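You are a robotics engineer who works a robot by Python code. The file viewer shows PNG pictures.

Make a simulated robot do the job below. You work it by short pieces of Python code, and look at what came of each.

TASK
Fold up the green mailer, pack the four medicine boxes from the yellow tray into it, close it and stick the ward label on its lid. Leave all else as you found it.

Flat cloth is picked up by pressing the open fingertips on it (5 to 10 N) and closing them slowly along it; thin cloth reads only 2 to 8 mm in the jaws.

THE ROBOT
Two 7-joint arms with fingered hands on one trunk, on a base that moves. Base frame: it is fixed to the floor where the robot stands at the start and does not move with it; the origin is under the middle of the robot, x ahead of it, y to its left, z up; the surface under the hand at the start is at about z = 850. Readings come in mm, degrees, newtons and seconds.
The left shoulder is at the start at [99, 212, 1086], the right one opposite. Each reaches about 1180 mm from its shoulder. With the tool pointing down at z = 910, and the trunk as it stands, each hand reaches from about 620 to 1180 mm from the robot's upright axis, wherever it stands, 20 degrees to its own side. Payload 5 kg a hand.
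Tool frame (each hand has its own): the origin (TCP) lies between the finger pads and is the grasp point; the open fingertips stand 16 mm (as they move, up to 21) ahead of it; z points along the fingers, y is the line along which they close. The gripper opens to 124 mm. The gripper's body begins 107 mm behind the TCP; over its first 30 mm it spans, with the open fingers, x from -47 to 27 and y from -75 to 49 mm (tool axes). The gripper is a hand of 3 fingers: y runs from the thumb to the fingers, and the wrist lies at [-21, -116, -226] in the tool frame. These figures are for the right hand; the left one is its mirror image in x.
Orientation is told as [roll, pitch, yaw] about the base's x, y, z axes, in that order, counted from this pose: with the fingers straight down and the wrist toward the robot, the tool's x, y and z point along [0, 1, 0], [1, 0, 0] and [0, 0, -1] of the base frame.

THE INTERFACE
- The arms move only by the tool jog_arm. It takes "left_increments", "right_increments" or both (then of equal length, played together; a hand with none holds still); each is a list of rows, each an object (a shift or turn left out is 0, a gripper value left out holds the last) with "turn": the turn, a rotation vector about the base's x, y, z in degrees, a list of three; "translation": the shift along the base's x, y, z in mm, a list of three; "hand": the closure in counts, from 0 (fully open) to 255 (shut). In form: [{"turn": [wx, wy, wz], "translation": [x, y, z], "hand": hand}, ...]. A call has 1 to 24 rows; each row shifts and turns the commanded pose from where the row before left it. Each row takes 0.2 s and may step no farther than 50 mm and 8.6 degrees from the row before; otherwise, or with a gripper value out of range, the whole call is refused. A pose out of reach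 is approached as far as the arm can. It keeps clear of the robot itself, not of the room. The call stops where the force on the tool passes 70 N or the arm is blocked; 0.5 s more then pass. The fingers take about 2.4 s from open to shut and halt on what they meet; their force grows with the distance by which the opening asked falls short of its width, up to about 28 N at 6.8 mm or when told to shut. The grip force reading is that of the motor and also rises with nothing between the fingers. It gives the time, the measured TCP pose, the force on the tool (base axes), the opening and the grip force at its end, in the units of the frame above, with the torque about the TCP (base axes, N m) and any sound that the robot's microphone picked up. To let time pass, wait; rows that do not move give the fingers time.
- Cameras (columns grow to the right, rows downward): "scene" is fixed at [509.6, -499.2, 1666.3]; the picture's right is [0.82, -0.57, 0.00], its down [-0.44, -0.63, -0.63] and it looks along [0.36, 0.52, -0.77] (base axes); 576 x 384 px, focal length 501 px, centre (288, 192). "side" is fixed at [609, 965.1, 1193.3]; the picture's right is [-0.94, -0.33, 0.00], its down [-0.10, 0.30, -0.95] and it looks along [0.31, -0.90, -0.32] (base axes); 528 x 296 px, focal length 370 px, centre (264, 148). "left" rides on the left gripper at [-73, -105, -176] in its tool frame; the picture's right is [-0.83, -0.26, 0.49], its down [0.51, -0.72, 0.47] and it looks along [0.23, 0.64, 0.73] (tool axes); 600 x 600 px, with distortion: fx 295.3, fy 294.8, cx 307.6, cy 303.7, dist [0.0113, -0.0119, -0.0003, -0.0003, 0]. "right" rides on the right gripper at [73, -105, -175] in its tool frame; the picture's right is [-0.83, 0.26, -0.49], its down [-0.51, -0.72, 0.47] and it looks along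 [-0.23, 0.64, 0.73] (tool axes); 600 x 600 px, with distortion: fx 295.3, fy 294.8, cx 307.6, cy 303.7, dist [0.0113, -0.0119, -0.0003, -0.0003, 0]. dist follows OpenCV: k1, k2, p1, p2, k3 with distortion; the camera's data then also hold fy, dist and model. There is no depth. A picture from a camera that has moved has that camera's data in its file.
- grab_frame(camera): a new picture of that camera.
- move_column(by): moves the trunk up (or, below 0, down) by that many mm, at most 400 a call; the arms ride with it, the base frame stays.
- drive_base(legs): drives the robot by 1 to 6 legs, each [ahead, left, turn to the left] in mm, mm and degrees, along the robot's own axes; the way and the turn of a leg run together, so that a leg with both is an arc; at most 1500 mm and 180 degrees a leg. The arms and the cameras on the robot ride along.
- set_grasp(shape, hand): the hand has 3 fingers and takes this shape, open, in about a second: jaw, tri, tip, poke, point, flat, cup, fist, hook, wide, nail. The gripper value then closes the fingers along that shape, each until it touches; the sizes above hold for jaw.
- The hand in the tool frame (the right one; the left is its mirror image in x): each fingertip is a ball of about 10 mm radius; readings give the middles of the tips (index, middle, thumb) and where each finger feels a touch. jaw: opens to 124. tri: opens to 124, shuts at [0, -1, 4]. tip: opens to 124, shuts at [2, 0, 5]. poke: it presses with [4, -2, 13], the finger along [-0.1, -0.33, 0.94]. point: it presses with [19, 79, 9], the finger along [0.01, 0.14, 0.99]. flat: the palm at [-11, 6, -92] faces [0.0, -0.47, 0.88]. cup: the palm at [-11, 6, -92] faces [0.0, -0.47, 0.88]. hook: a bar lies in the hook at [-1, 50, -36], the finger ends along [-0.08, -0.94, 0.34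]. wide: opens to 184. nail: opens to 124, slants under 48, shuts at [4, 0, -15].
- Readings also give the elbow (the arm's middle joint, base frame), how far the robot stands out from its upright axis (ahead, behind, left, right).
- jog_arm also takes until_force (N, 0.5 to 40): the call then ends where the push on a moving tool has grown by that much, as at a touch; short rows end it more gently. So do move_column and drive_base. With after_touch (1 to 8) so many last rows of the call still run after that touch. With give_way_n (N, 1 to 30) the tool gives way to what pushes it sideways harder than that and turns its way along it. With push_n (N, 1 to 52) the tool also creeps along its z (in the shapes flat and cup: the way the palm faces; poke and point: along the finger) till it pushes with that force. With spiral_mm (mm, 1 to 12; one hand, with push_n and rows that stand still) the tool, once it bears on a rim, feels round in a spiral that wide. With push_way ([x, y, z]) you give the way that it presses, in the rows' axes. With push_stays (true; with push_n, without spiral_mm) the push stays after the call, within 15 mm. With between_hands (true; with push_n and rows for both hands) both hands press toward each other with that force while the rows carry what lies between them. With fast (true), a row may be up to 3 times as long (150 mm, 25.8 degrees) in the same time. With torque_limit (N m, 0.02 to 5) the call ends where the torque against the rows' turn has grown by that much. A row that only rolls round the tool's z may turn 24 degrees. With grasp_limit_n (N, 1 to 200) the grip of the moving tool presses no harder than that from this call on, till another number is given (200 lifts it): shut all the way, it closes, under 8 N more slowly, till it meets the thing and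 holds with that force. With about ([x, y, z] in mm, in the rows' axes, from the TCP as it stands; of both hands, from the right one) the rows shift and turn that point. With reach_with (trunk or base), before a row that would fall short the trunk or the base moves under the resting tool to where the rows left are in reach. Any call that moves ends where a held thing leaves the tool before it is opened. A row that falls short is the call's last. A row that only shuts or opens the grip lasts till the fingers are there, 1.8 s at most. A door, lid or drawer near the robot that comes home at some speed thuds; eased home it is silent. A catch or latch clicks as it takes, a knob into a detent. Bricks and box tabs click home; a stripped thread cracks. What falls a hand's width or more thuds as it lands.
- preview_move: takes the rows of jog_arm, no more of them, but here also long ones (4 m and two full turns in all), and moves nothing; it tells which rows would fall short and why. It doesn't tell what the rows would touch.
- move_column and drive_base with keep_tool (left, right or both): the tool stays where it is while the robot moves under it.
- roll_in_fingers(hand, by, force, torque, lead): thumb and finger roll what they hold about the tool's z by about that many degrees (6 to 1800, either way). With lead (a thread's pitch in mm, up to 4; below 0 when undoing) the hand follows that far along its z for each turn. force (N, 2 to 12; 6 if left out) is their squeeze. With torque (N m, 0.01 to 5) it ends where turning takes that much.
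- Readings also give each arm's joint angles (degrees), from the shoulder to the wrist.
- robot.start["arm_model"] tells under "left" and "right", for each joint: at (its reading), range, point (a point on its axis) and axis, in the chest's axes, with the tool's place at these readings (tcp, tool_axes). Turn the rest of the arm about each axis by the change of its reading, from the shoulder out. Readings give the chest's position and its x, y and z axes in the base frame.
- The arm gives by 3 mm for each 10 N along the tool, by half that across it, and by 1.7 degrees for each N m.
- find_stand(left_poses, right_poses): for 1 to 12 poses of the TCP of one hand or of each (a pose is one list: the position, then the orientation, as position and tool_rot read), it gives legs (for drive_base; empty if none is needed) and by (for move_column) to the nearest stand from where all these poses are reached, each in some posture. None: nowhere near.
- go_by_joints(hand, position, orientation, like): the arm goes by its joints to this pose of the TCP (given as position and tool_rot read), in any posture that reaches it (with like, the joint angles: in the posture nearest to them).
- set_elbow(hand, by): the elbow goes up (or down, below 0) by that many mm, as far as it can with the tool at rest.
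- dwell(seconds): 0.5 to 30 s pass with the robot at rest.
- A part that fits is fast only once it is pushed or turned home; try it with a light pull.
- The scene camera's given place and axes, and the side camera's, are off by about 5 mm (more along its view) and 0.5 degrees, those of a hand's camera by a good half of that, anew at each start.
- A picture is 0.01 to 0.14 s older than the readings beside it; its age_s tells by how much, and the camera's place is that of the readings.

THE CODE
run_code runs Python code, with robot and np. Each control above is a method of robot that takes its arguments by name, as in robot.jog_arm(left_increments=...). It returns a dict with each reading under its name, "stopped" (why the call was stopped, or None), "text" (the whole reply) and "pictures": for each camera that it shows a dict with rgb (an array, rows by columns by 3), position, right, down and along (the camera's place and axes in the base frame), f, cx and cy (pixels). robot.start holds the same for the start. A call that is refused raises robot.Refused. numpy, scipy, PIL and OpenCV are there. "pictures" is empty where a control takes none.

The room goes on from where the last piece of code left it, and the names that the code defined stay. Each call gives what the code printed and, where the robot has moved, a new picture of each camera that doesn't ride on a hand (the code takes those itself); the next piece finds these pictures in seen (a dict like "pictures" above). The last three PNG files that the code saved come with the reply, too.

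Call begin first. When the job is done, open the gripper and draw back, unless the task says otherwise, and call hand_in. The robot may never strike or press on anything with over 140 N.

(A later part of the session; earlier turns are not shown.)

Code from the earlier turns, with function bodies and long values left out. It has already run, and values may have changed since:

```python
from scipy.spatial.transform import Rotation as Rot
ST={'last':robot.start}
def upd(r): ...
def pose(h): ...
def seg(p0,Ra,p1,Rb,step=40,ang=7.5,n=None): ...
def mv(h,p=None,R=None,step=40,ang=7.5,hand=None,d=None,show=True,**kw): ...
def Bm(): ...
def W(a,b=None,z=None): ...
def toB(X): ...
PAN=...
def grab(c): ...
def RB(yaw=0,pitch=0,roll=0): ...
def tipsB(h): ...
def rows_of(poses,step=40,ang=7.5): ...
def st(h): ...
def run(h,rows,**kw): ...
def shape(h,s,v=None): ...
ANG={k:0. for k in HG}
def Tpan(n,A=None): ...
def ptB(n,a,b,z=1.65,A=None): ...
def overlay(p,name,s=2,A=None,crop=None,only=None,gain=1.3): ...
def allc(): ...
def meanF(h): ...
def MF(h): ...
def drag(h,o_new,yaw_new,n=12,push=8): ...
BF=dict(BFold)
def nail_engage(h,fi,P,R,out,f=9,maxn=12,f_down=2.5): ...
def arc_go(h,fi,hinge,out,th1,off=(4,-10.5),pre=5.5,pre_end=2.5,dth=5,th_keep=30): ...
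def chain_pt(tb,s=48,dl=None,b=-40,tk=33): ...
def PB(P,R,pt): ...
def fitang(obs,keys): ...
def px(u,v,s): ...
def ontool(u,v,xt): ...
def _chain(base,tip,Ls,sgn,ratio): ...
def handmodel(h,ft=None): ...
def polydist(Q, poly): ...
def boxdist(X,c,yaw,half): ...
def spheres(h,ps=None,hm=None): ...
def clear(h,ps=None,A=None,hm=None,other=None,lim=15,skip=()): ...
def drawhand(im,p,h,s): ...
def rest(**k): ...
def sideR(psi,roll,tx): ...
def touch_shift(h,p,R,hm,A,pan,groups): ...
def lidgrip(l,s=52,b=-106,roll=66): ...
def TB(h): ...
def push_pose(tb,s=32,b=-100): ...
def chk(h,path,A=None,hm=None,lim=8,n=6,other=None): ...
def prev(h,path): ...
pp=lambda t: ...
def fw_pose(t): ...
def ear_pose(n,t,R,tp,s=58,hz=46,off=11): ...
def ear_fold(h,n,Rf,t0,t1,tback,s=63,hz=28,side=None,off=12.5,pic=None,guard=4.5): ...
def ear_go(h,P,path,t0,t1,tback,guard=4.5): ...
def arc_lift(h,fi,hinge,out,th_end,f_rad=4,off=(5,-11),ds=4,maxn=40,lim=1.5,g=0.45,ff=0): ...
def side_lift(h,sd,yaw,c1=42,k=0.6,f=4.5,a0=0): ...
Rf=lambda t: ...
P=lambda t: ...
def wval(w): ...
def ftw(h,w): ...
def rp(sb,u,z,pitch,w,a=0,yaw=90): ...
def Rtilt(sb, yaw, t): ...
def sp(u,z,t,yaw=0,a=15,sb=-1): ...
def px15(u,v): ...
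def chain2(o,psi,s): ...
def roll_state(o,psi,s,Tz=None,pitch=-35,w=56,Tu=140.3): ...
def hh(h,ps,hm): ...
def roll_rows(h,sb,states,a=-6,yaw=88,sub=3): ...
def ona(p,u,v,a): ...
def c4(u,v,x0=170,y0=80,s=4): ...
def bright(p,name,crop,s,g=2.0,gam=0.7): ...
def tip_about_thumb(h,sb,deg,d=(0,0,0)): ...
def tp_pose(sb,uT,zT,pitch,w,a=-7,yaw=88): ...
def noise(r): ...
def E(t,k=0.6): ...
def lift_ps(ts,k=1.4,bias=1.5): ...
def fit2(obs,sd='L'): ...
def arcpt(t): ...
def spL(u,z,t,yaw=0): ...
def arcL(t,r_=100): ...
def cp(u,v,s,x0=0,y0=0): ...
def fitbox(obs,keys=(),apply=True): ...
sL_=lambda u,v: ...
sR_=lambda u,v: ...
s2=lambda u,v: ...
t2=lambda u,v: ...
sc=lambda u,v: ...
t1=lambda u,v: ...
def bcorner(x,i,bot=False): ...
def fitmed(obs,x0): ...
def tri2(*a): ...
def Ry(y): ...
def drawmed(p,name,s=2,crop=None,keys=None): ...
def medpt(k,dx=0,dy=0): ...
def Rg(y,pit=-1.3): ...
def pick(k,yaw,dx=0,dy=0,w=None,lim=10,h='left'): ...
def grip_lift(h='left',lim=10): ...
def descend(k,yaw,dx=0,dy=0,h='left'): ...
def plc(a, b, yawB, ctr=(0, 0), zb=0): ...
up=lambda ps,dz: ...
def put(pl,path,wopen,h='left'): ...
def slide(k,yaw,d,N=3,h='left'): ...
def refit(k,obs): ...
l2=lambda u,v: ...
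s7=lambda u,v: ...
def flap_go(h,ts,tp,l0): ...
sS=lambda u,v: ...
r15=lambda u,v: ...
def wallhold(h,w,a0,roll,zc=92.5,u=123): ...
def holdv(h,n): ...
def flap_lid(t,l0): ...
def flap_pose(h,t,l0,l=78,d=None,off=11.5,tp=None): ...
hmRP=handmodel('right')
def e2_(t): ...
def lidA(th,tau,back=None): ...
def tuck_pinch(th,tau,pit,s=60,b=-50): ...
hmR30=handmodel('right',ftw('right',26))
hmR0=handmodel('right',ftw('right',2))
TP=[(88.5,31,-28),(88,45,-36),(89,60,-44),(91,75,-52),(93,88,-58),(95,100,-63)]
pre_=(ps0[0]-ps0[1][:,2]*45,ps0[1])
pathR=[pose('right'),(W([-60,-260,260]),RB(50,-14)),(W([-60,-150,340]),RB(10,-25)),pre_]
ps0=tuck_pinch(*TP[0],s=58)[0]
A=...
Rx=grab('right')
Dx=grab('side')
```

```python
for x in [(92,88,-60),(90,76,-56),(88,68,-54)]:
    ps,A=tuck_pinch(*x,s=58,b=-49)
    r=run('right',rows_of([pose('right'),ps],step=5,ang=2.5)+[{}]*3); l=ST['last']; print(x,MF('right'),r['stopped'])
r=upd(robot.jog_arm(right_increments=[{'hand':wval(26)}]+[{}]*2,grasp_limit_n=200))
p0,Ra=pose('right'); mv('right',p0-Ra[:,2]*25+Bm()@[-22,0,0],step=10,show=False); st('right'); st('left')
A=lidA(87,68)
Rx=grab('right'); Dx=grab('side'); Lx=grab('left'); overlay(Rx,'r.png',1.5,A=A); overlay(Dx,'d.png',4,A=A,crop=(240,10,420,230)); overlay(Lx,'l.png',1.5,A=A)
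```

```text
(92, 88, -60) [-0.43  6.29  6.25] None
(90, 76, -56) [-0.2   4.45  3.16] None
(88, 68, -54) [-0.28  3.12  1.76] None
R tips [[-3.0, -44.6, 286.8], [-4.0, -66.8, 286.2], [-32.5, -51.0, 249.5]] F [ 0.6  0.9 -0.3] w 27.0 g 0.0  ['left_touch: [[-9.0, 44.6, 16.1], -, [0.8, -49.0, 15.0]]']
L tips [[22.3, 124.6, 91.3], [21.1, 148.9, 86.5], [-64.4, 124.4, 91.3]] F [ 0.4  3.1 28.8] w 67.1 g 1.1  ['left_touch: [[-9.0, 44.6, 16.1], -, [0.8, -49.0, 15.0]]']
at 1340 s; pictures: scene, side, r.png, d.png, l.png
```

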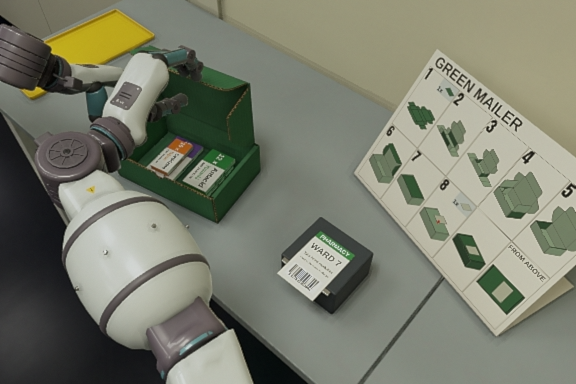

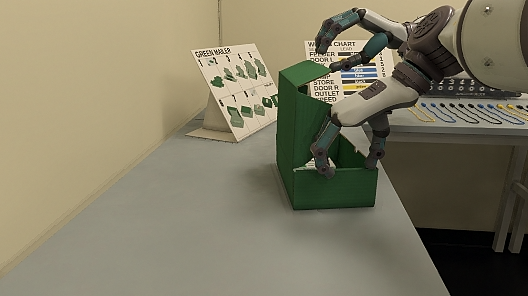

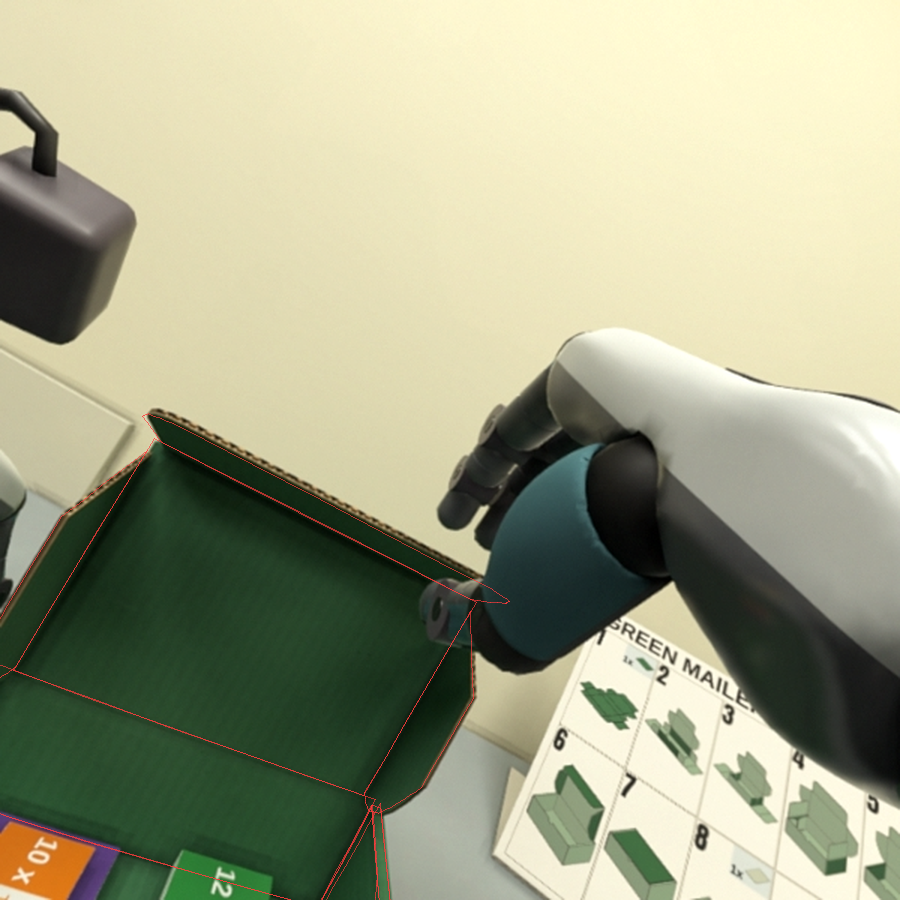

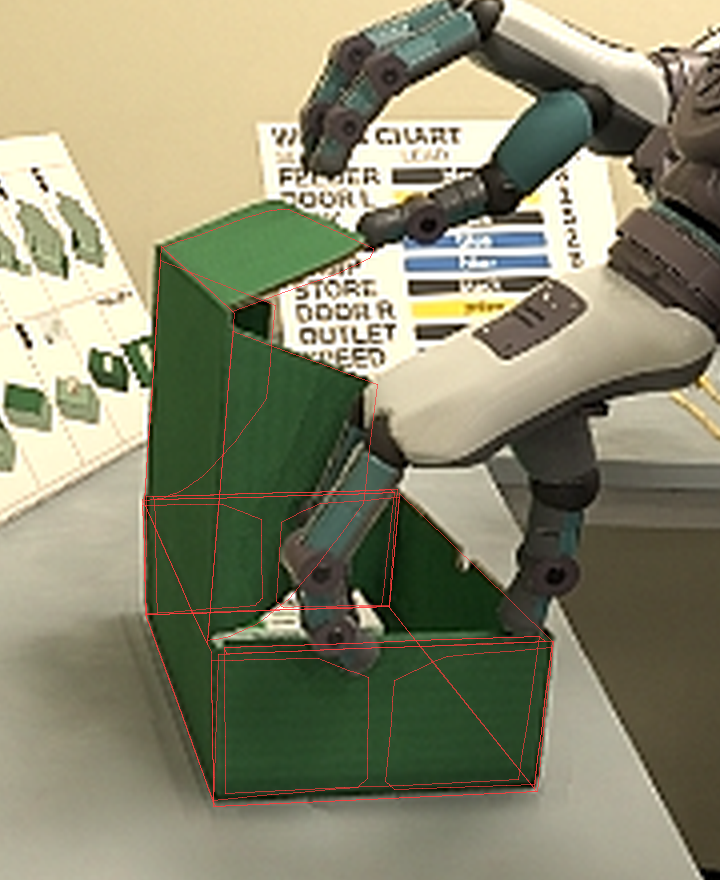

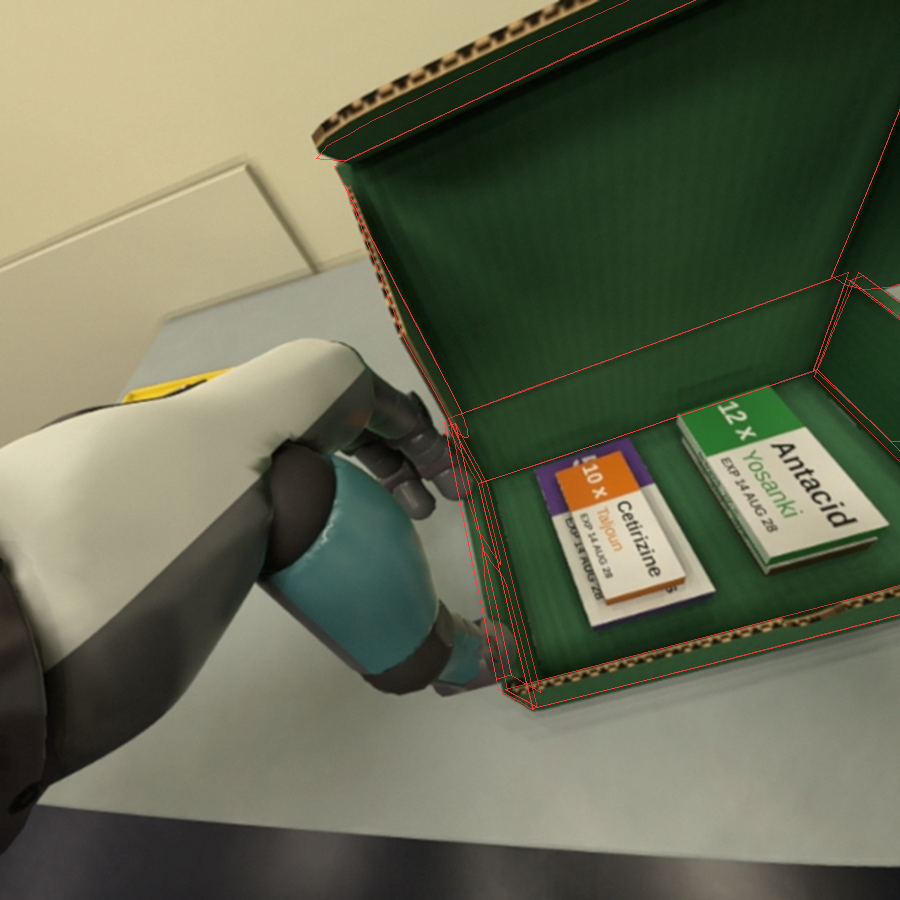

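```python
ANG.update(tuck=65,lid=5)
HB=88.0
def close_state(th,tau,s,c=26,bT=0,gam=20,pit=None,w=None,tout=0):
    A=lidA(th,tau,HB)
    T=ptB('tuck',314+s,bT,1.65-13.0-tout,A); Fi=ptB('lid',314-c,bT,1.65-12.5,A)
    d=Fi-T; sep=np.hypot(d[0],d[2]); g=np.radians(gam)
    D_=(sep+8.5*np.sin(g))/np.cos(g)
    if pit is None: pit=-np.degrees(np.arctan2(d[2],d[0]))
    if w is None: w=D_-20.2
    R_=Rot.from_rotvec(Bm()[:,1]*pit,degrees=True).as_matrix()@RB(gam)
    return PB(T,R_,[0,-w/2-10.5,3.5]),w,pit,A
CS=[(87,65,56,8),(78,66,56,8),(68,68,56,8),(58,72,55,None),(48,78,55,None),(40,86,54,None),(34,96,54,None),(30,104,54,None),(27,106,54,None),(24,104,53,None),(21,101.5,46,None),(18,99,38,None)]
print([ (x[0],round(close_state(*x[:3],pit=x[3])[1]),round(close_state(*x[:3],pit=x[3])[2])) for x in CS])
for gam in (0,15,30):
    for bT in (-20,0,20,40):
        m=[]
        for x in CS:
            ps,w,pit,A=close_state(*x[:3],bT=bT,gam=gam,pit=x[3]); m.append(hh('right',ps,handmodel('right',ftw('right',w))))
        print(gam,bT,min(m))
```

```text
[(87, 73, 8), (78, 72, 8), (68, 72, 8), (58, 70, 10), (48, 69, -4), (40, 66, -17), (34, 63, -30), (30, 60, -39), (27, 59, -44), (24, 59, -45), (21, 54, -43), (18, 48, -40)]
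0 -20 (34, np.str_('cam'), np.str_('cam'))
0 0 (24, np.str_('cam'), np.str_('wrist'))
0 20 (6, np.str_('cam'), np.str_('wrist'))
0 40 (-11, np.str_('cam'), np.str_('wrist'))
15 -20 (48, np.str_('cam'), np.str_('cam'))
15 0 (36, np.str_('palm'), np.str_('cam'))
15 20 (17, np.str_('palm'), np.str_('cam'))
15 40 (-2, np.str_('palm'), np.str_('cam'))
30 -20 (42, np.str_('palm'), np.str_('cam'))
30 0 (25, np.str_('palm'), np.str_('cam'))
30 20 (8, np.str_('palm'), np.str_('cam'))
30 40 (-7, np.str_('palm'), np.str_('cam'))
at 1340 s; pictures: none, as the robot has not moved
```

```python
GAM=10
for x in CS:
    ps,w,pit,A=close_state(*x[:3],gam=GAM,pit=x[3]); hm_=handmodel('right',ftw('right',w))
    print(x[:3],round(w),round(pit),hh('right',ps,hm_)[0],clear('right',ps,A,hm_,lim=9),'tip',np.round(ptB('tuck',386,0,0,A)[[0,2]],1),{k:v for k,v in clear('left',None,A,lim=3).items() if k[1] in('fL','lid','tuck')})
ps0,w0,_,_=close_state(*CS[0][:3],gam=GAM,pit=8,tout=14); hm_=handmodel('right',ftw('right',w0))
p0,Ra=pose('right')
pathR=[(p0,Ra),(p0+Bm()@[0,-10,45],RB(5,-35)),(ps0[0]+Bm()@[0,-40,30],RB(GAM,-5)),(ps0[0]+[0,0,12],ps0[1]),ps0]
chk('right',pathR,hm=hm_,lim=10); prev('right',pathR+[close_state(*x[:3],gam=GAM,pit=x[3])[0] for x in CS[3:]])
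for a_,b_ in zip(pathR[:-1],pathR[1:]): print(hh('right',b_,hm_),hh('right',((a_[0]+b_[0])/2,a_[1]),hm_))
```

```text
(87, 65, 56) 67 8 128 {('th3', 'tuck'): 1.0} tip [  7.9 264.4] {}
(78, 66, 56) 67 8 106 {('th3', 'tuck'): 1.0} tip [-20.3 249.3] {}
(68, 68, 56) 66 8 82 {('th3', 'tuck'): 1.0} tip [-48.2 226.4] {}
(58, 72, 55) 65 10 62 {('mid3', 'lid'): 4.0, ('idx3', 'lid'): 1.0, ('th3', 'tuck'): 1.0} tip [-70.7 196.6] {('idx3', 'fL'): 3.0}
(48, 78, 55) 64 -4 36 {('mid3', 'lid'): 4.0, ('idx3', 'lid'): 1.0, ('th3', 'tuck'): 1.0} tip [-85.3 161.5] {('idx2', 'fL'): 3.0, ('idx3', 'fL'): 2.0}
(40, 86, 54) 61 -17 38 {('mid3', 'lid'): 4.0, ('idx3', 'lid'): 1.0, ('th3', 'tuck'): 1.0} tip [-88.5 129.7] {('idx2', 'fL'): 2.0, ('idx3', 'fL'): 2.0}
(34, 96, 54) 58 -30 39 {('mid3', 'lid'): 5.0, ('idx3', 'lid'): 1.0, ('th3', 'tuck'): 1.0} tip [-82.3 104.5] {('idx2', 'lid'): 2.0, ('idx3', 'lid'): 3.0, ('idx2', 'fL'): 1.0, ('idx3', 'fL'): 1.0}
(30, 104, 54) 55 -39 49 {('mid3', 'lid'): 5.0, ('idx3', 'lid'): 1.0, ('th3', 'tuck'): 1.0} tip [-74.3  89.3] {('idx2', 'lid'): 1.0, ('idx3', 'lid'): 2.0, ('idx2', 'fL'): 1.0, ('idx3', 'fL'): 1.0}
(27, 106, 54) 54 -44 53 {('mid3', 'lid'): 5.0, ('idx3', 'lid'): 1.0, ('th3', 'tuck'): 1.0} tip [-72.1  80.6] {('idx2', 'lid'): 2.0, ('idx3', 'lid'): 2.0, ('idx2', 'fL'): 2.0, ('idx3', 'fL'): 0.0}
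(24, 104, 53) 54 -45 57 {('th3', 'front'): 2.0, ('mid3', 'lid'): 5.0, ('idx3', 'lid'): 1.0, ('th3', 'tuck'): 1.0} tip [-74.4  72.9] {('idx2', 'lid'): 3.0, ('idx3', 'lid'): 1.0, ('idx2', 'fL'): 3.0, ('idx3', 'fL'): 0.0}
(21, 101.5, 46) 49 -43 59 {('th3', 'front'): 2.0, ('mid3', 'lid'): 5.0, ('idx3', 'lid'): 1.0, ('th3', 'tuck'): 1.0} tip [-76.9  65.3] {('idx3', 'lid'): 1.0, ('idx3', 'fL'): -0.0, ('th3', 'fL'): 3.0}
(18, 99, 38) 44 -40 61 {('th3', 'front'): 2.0, ('mid3', 'lid'): 4.0, ('idx3', 'lid'): 1.0, ('th3', 'tuck'): 1.0} tip [-79.   57.5] {('idx3', 'lid'): 1.0, ('th2', 'lid'): 2.0, ('idx3', 'fL'): -0.0, ('th3', 'fL'): 2.0}
every row is in reach
(117, np.str_('th2'), np.str_('cam')) (78, np.str_('cam'), np.str_('cam'))
(151, np.str_('cam'), np.str_('wrist')) (88, np.str_('cam'), np.str_('cam'))
(141, np.str_('th2'), np.str_('cam')) (132, np.str_('cam'), np.str_('wrist'))
(139, np.str_('th2'), np.str_('cam')) (140, np.str_('th2'), np.str_('cam'))
at 1340 s; pictures: scene, side
```

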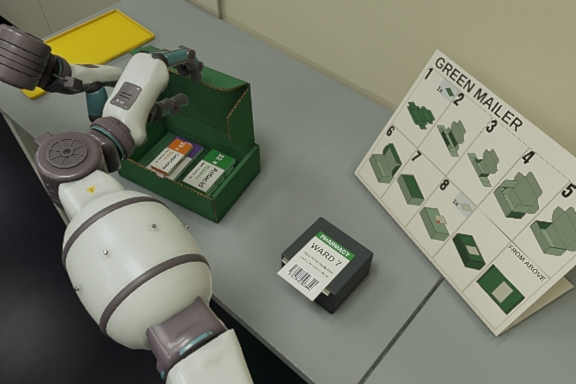

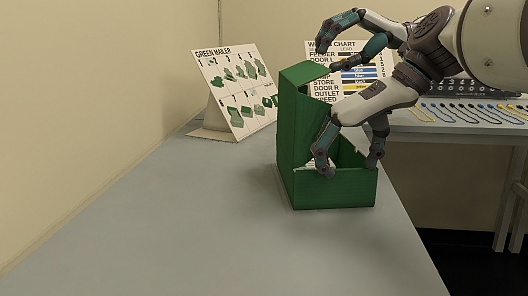

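```python
for p_,R_ in pathR[1:3]: mv('right',p_,R_,step=25,show=False)
shape('right','jaw',wval(65))
for p_,R_ in pathR[3:]: mv('right',p_,R_,step=12,show=False)
st('right')
def close_go(x,gam=GAM,uf=12,**kw):
    ps,w,pit,A=close_state(*x[:3],gam=gam,pit=x[3],**kw); wl=ST['last']['right_width']
    if abs(w-wl)<3.2: ps,w,pit,A=close_state(*x[:3],gam=gam,pit=x[3],w=wl,**kw)
    rows=seg(*pose('right'),*ps,5,2.5)
    if abs(w-wl)>=3.2: rows[len(rows)//2]['hand']=wval(w)
    r=run('right',rows+[{}]*3,until_force=uf); l=ST['last']
    print(x[:3],'F',MF('right'),'w',l['right_width'],'g',l['right_grasp_force'],tipsB('right')[[0,2]].tolist(),l.get('right_touch'),'LF',MF('left'),noise(r))
    return r,A
for x in CS[:6]:
    r,A=close_go(x)
    if r['stopped'] and 'held' not in r['stopped']: break
st('left')
Rx=grab('right'); Dx=grab('side'); Lx=grab('left'); overlay(Rx,'r.png',1.5,A=A); overlay(Dx,'d.png',5,A=A,crop=(250,70,420,230)); overlay(Lx,'l.png',1.5,A=A)
```

```text
R tips [[117.8, 22.8, 270.4], [120.6, -0.7, 269.9], [35.7, 0.2, 284.9]] F [ 0.6 -0.6  0.4] w 63.1 g 0.1  ['left_touch: [[-9.0, 44.5, 16.4], -, [0.9, -49.7, 14.7]]']
(87, 65, 56) F [-0.02  0.29  0.16] w 66.5 g 0.0 [[109.8, 24.6, 255.7], [27.0, -0.3, 269.5]] [None, None, [5.1, -50.3, 16.0]] LF [ 0.39  1.83 26.71] []
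(78, 66, 56) F [0.02 0.5  0.51] w 66.6 g 0.1 [[81.0, 23.5, 242.3], [-2.1, -0.6, 255.8]] [None, None, [6.6, -50.9, 15.8]] LF [-0.18  1.91 27.09] []
(68, 68, 56) F [ 0.2  -0.15  0.69] w 66.6 g 0.0 [[50.6, 26.6, 225.6], [-32.3, 1.7, 238.8]] [None, None, [0.4, -42.3, 13.0]] LF [ 0.31  1.91 26.9 ] []
(58, 72, 55) F [0.88 0.04 2.44] w 66.7 g 0.1 [[24.6, 23.3, 195.6], [-57.8, -1.0, 212.6]] [[10.4, 37.3, 10.6], None, [-1.6, -40.6, 13.3]] LF [ 0.37  1.76 27.39] []
(48, 78, 55) F [0.02 0.17 2.61] w 67.0 g 0.0 [[7.2, 21.2, 184.3], [-77.9, -1.5, 180.1]] [[10.3, 35.8, 10.0], None, [-0.8, -39.7, 11.9]] LF [ 0.3   1.75 26.77] []
(40, 86, 54) F [-1.05 -0.26  2.61] w 48.8 g 1.4 [[-15.2, 22.3, 168.7], [-76.8, 1.9, 151.6]] [[10.3, 26.1, 9.3], None, [-1.8, -31.1, 10.9]] LF [ 0.69  1.74 26.67] []
L tips [[22.7, 123.9, 91.2], [19.7, 148.8, 86.7], [-65.4, 123.9, 91.8]] F [ 0.2  1.9 26.5] w 67.2 g 0.6  ['left_touch: [[-9.5, 46.3, 15.5], -, [-0.1, -48.8, 15.6]]', 'right_touch: [[10.3, 26.1, 9.3], -, [-1.8, -31.1, 10.9]]']
at 1359 s; pictures: scene, side, r.png, d.png, l.png
```

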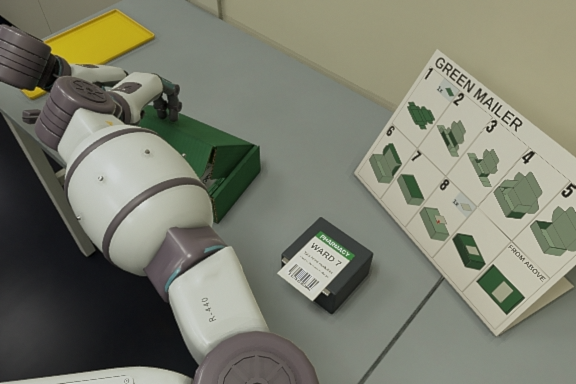

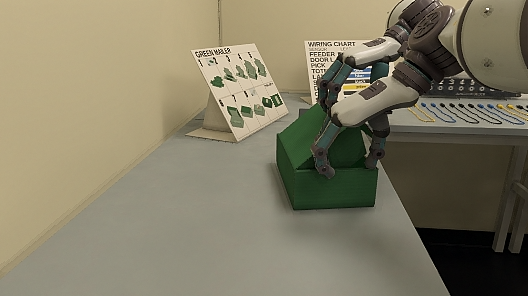

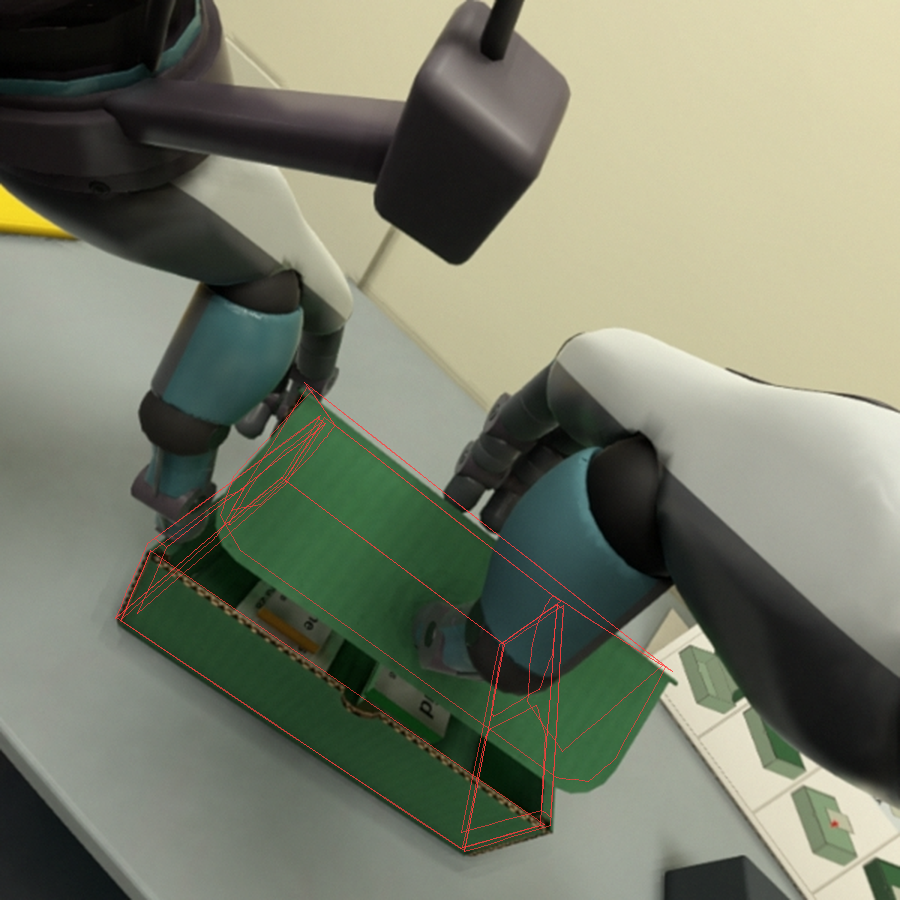

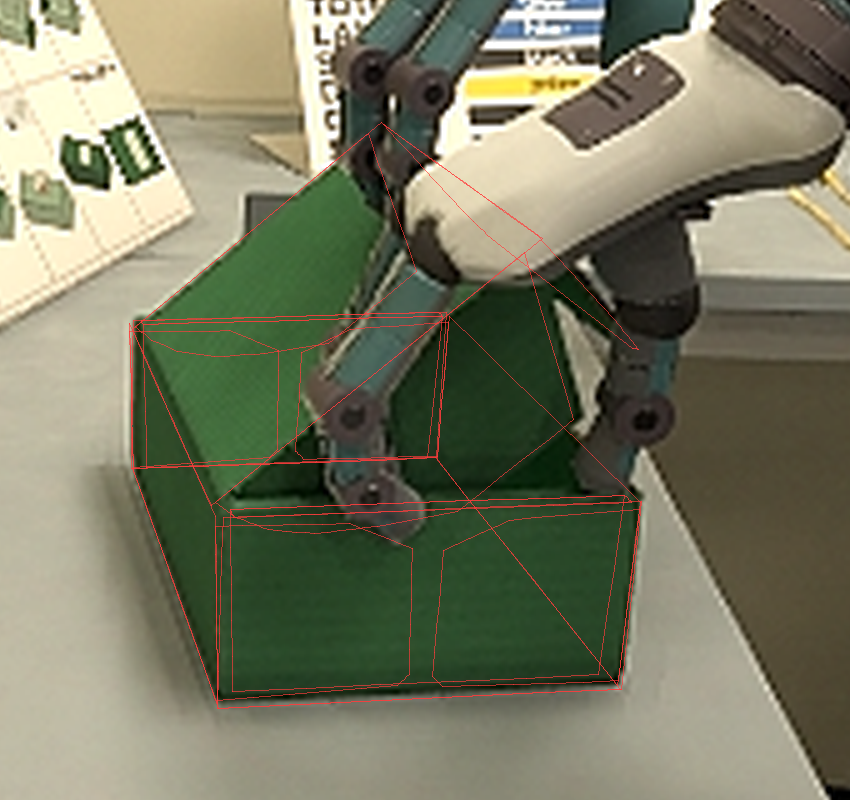

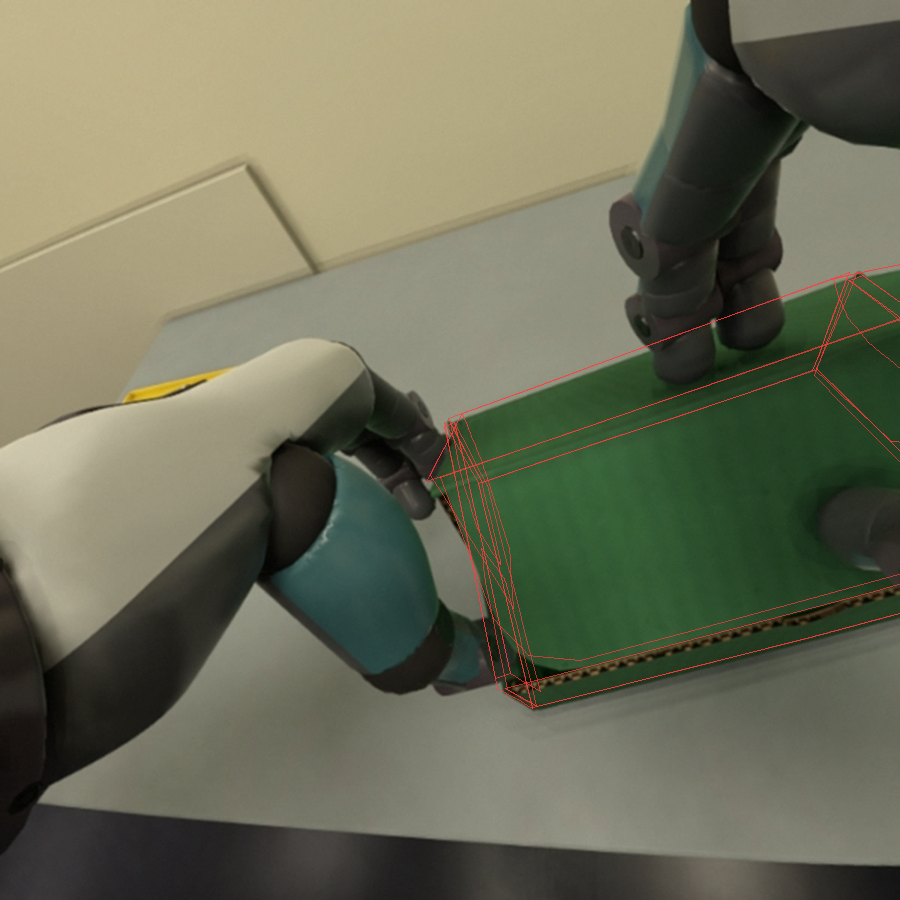

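```python
print(CS,GAM)
print(st('right')); print(st('left'))
allc()
```

```text
[(87, 65, 56, 8), (78, 66, 56, 8), (68, 68, 56, 8), (58, 72, 55, None), (48, 78, 55, None), (40, 86, 54, None), (34, 96, 54, None), (30, 104, 54, None), (27, 106, 54, None), (24, 104, 53, None), (21, 101.5, 46, None), (18, 99, 38, None)] 10
R tips [[-15.2, 22.3, 168.7], [-10.7, -0.7, 169.4], [-76.8, 1.9, 151.6]] F [-0.6  0.7  2.2] w 48.8 g 1.4  ['left_touch: [[-9.5, 46.3, 15.5], -, [-0.1, -48.8, 15.6]]', 'right_touch: [[10.3, 26.1, 9.3], -, [-1.8, -31.1, 10.9]]']
None
L tips [[22.7, 123.9, 91.2], [19.7, 148.8, 86.7], [-65.4, 123.9, 91.8]] F [ 0.2  1.9 26.5] w 67.2 g 0.6  ['left_touch: [[-9.5, 46.3, 15.5], -, [-0.1, -48.8, 15.6]]', 'right_touch: [[10.3, 26.1, 9.3], -, [-1.8, -31.1, 10.9]]']
None
at 1359 s; pictures: none, as the robot has not moved
```

```python
pc=allc()
A=lidA(38,89,HB)
overlay(pc[1],'a.png',4,A,crop=(150,40,400,260),only=['lid','tuck','front'])
overlay(pc[2],'b.png',2,A,only=['lid','tuck','front'])
overlay(pc[3],'c.png',2,A,only=['lid','tuck','front'])
print(PAN['tuck'],PAN['lid'],[k for k in PAN])
print(PAN.get('fL'))
for th,tau in [(38,89),(34,96),(30,104),(27,106),(24,104),(21,101.5),(18,99),(10,95)]:
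    A=lidA(th,tau,HB); print(th,tau,ptB('tuck',314+72,0,1.65,A).round(1),ptB('tuck',314,0,1.65,A).round(1))
```

```text
[(314, -110), (314, 110), (364, 110), (379.5, 103.5), (386, 88), (386, -88), (379.5, -103.5), (364, -110)] [(158, -114.5), (158, 114.5), (314, 114.5), (314, -114.5)] ['base', 'front', 'back', 'lid', 'tuck', 'eFL', 'eFR', 'eBL', 'eBR', 'fL', 'fR', 'oL', 'sL', 'iL', 'oR', 'sR', 'iR']
[(306, 114.5), (283, 184), (227, 184), (200, 167), (180, 152), (168, 138), (162, 125), (160, 114.5)]
38 89 [-86.    0.  120.2] [-40.7   0.  176.1]
34 96 [-80.9   0.  103.8] [-47.1   0.  167.3]
30 104 [-72.7   0.   88.9] [-52.9   0.  158.1]
27 106 [-70.5   0.   80.2] [-56.8   0.  150.9]
24 104 [-72.8   0.   72.6] [-60.3   0.  143.6]
21 101.5 [-75.3   0.   65. ] [-63.4   0.  136. ]
18 99 [-77.4   0.   57.2] [-66.1   0.  128.3]
10 95 [-77.7   0.   35.5] [-71.4   0.  107.2]
at 1359 s; pictures: a.png, b.png, c.png
```

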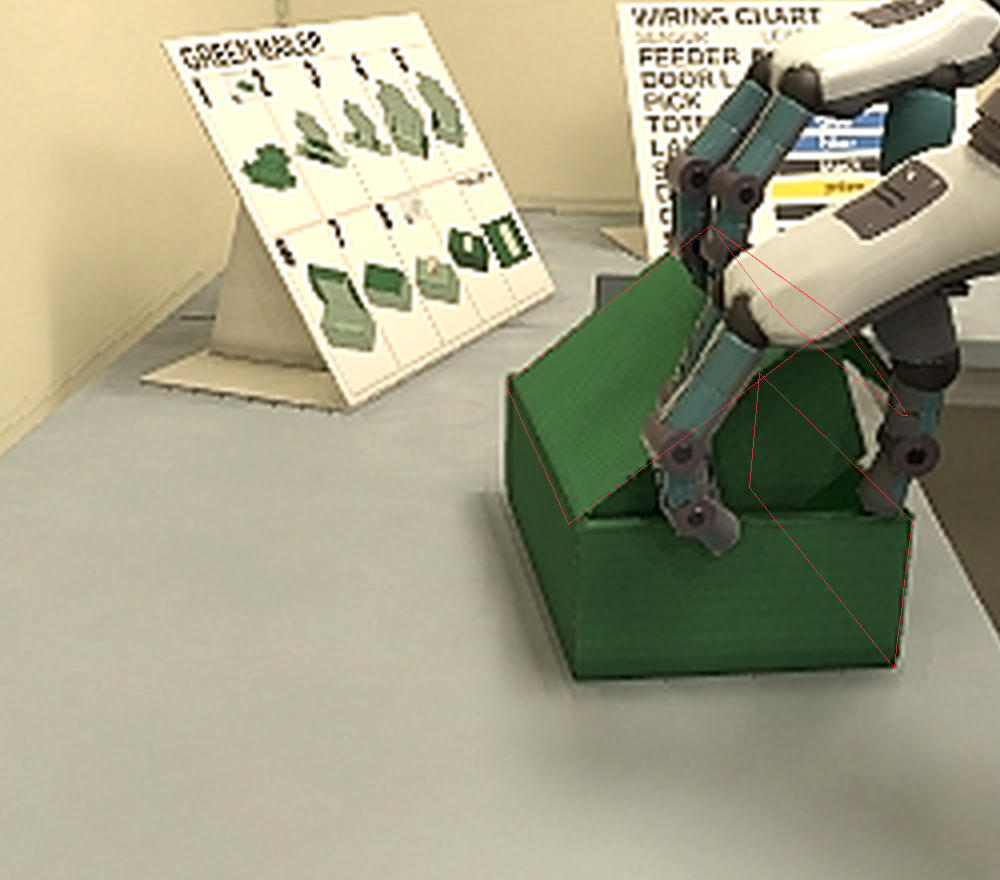

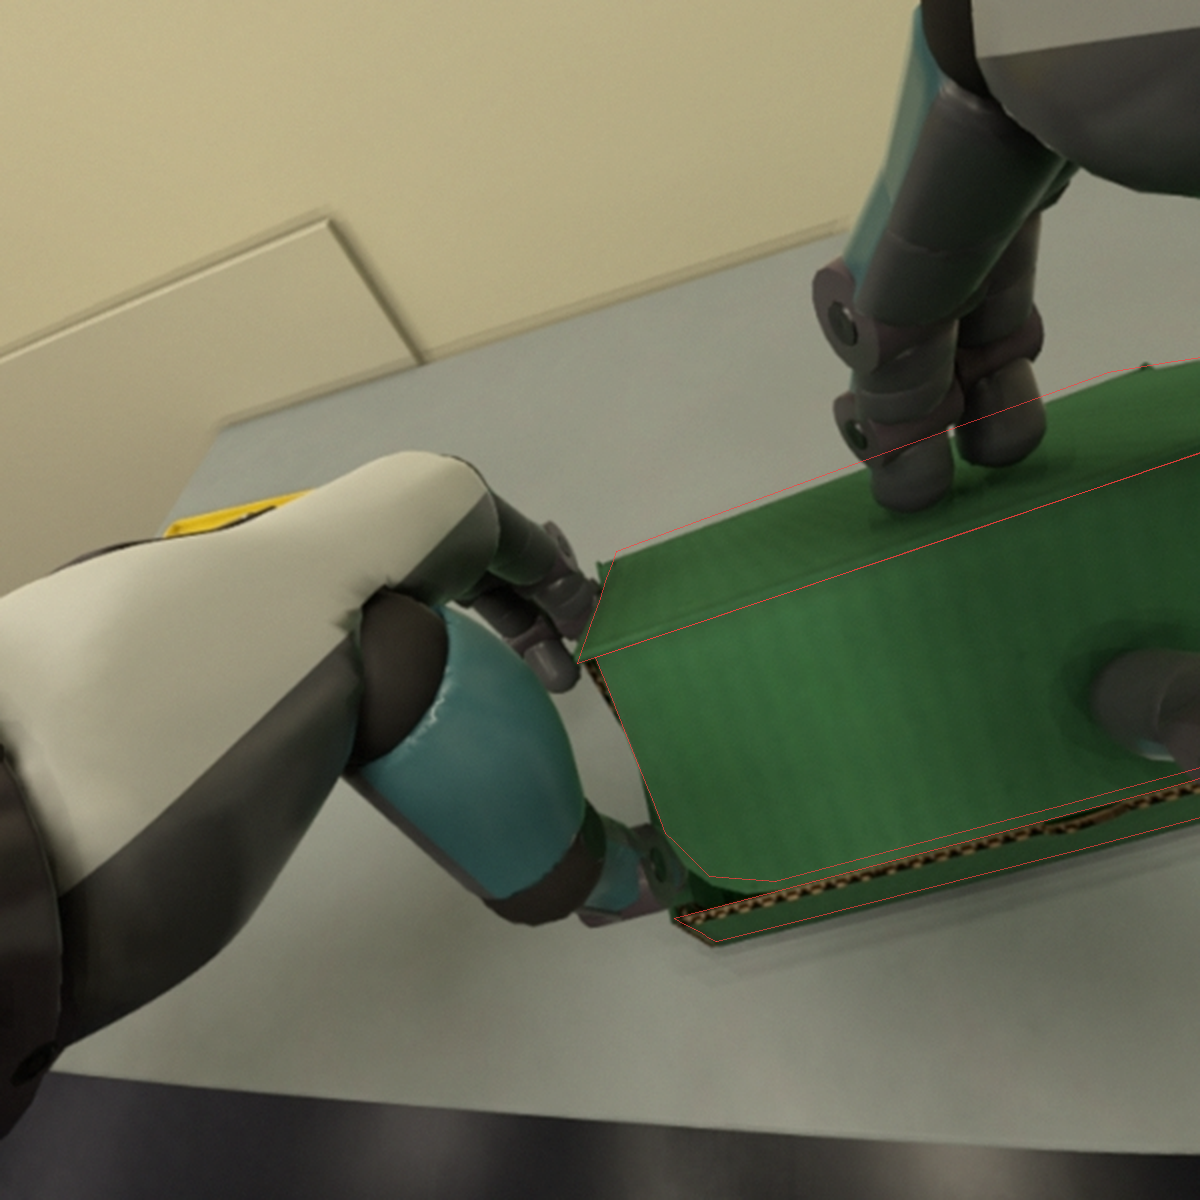

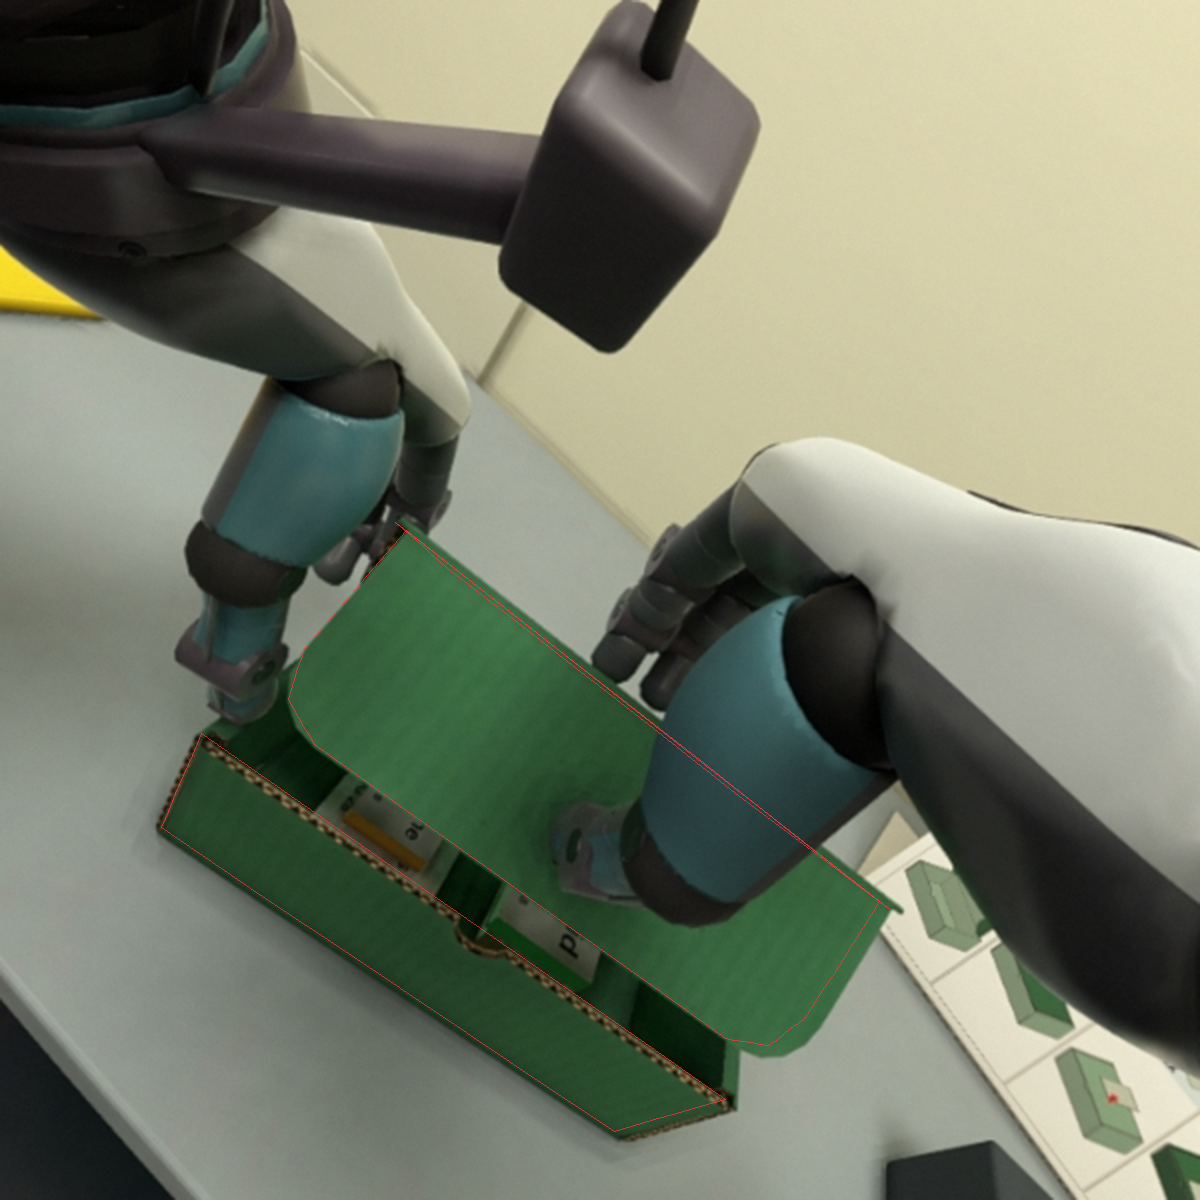

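```python
from scipy.optimize import brentq
tb=tipsB('right'); A=lidA(38,89,HB)
for nm,k in (('tuck',2),('lid',0),('lid',1)):
    R_,t_=Tpan(nm,A); print(nm,((tb[k]-t_)@R_).round(1))
ftR=np.array(ST['last']['right_fingertips']); print(ftR)
P0,R0=pose('right')
dd=tb[0]-tb[2]; SEP=np.hypot(dd[0],dd[2]); PIT0=np.degrees(np.arctan2(dd[2],dd[0])); print(SEP,PIT0)
R0fix=R0.copy()
def cstate(th,tau,c,bT=1.9,oT=11.3,oL=10.6):
    A=lidA(th,tau,HB)
    Fi=ptB('lid',314-c,bT,-oL,A)
    f=lambda s: np.linalg.norm(ptB('tuck',314+s,bT,-oT,A)-Fi)-SEP
    s=brentq(f,0,90); T=ptB('tuck',314+s,bT,-oT,A); d=Fi-T
    pit=np.degrees(np.arctan2(d[2],d[0]))
    R_=Rot.from_rotvec(Bm()[:,1]*(-(pit-PIT0)),degrees=True).as_matrix()@R0fix
    return PB(T,R_,ftR[2]),s,pit,T,A
for x in [(38,89,17),(34,96,19),(30,103,22),(27,105,24),(24,103,26),(22,101,28)]:
    ps,s,pit,T,A=cstate(*x); print(x,round(s,1),round(pit,1),T.round(1),clear('right',ps,A,lim=6),hh('right',ps,None))
```

```text
tuck [355.8   1.9 -11. ]
lid [289.3  22.3  -8.2]
lid [286.2  -0.7 -11.5]
[[  8.3  32.9   5. ]
 [-15.1  33.3   5.5]
 [ -0.4 -33.6   3.3]]
63.92941420035068 15.514516124615348
Traceback (most recent call last):
  File "code167", line 18, in <module>
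    ps,s,pit,T,A=cstate(*x); print(x,round(s,1),round(pit,1),T.round(1),clear('right',ps,A,lim=6),hh('right',ps,None))
                                                                                                  ~~^^^^^^^^^^^^^^^^^
  File "code84", line 17, in hh
    n1,c1=hm; P1=ps[0]+c1[:,:3]@ps[1].T
    ^^^^^
TypeError: cannot unpack non-iterable NoneType object
at 1359 s; pictures: none, as the robot has not moved
```

```python
hmR=handmodel('right',ftR)
for x in [(38,89,24.7),(34,96,25),(30,103,27),(27,105,28),(24,103,29),(22,101,30)]:
    ps,s,pit,T,A=cstate(*x,oT=11,oL=8.6); print(x,round(s,1),round(pit,1),T.round(1),ptB('tuck',386,0,1.65,A).round(1),clear('right',ps,A,hmR,lim=6),hh('right',ps,hmR))
```

```text
(38, 89, 24.7) 41.3 15.5 [-76.5   1.9 152. ] [-86.    0.  120.2] {('mid3', 'lid'): 2.0, ('idx3', 'lid'): -1.0, ('th3', 'tuck'): 0.0} (38, np.str_('palm'), np.str_('cam'))
(34, 96, 25) 43.4 24.9 [-78.6   1.9 135. ] [-80.9   0.  103.8] {('mid3', 'lid'): 3.0, ('idx3', 'lid'): -1.0, ('th3', 'tuck'): 0.0} (36, np.str_('palm'), np.str_('cam'))
(30, 103, 27) 44.9 32.8 [-78.1   1.9 118.8] [-73.9   0.   89.2] {('mid3', 'lid'): 3.0, ('idx3', 'lid'): -1.0, ('th3', 'tuck'): 0.0} (44, np.str_('palm'), np.str_('cam'))
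(27, 105, 28) 45.2 36.5 [-78.5   1.9 109.3] [-71.7   0.   80.5] {('mid3', 'lid'): 3.0, ('idx3', 'lid'): -1.0, ('th3', 'tuck'): 0.0} (50, np.str_('palm'), np.str_('cam'))
(24, 103, 29) 43.6 36.5 [-81.    1.9 103.1] [-74.    0.   72.9] {('mid3', 'lid'): 3.0, ('idx3', 'lid'): -1.0, ('th3', 'tuck'): 0.0} (54, np.str_('palm'), np.str_('cam'))
(22, 101, 30) 42.0 35.4 [-82.8   1.9  99.7] [-76.1   0.   67.9] {('mid3', 'lid'): 3.0, ('idx3', 'lid'): -1.0, ('th3', 'tuck'): 1.0} (56, np.str_('palm'), np.str_('cam'))
at 1359 s; pictures: none, as the robot has not moved
```

```python
def cgo(x,uf=12):
    ps,s,pit,T,A=cstate(*x,oT=11,oL=8.6)
    rows=seg(*pose('right'),*ps,5,2.5)
    r=run('right',rows+[{}]*3,until_force=uf); l=ST['last']
    print(x,'F',MF('right'),'w',l['right_width'],'g',l['right_grasp_force'],tipsB('right')[[0,2]].tolist(),l.get('right_touch'),'LF',MF('left'),noise(r),r['stopped'])
    return r,A
for x in [(36,92.5,25),(34,96,25),(32,100,26),(30,103,27)]:
    r,A=cgo(x)
    if r['stopped']: break
pc=allc()
overlay(pc[1],'a.png',4,A,crop=(220,40,420,230),only=['lid','tuck','front'])
overlay(pc[2],'b.png',2,A,only=['lid','tuck','front'])
overlay(pc[3],'c.png',2,A,only=['lid','tuck','front'])
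```

```text
(36, 92.5, 25) F [-2.64  0.26  4.34] w 60.6 g 0.1 [[-11.8, 23.5, 168.2], [-87.2, 1.5, 141.5]] [None, None, [-0.6, -39.6, 11.3]] LF [ 0.5   2.74 26.17] ['stopped in row 4 (right hand): the held thing left the tool; the commanded pose is now the measured one'] stopped in row 4 (right hand): the held thing left the tool; the commanded pose is now the measured one
at 1361 s; pictures: scene, side, a.png, b.png, c.png
```

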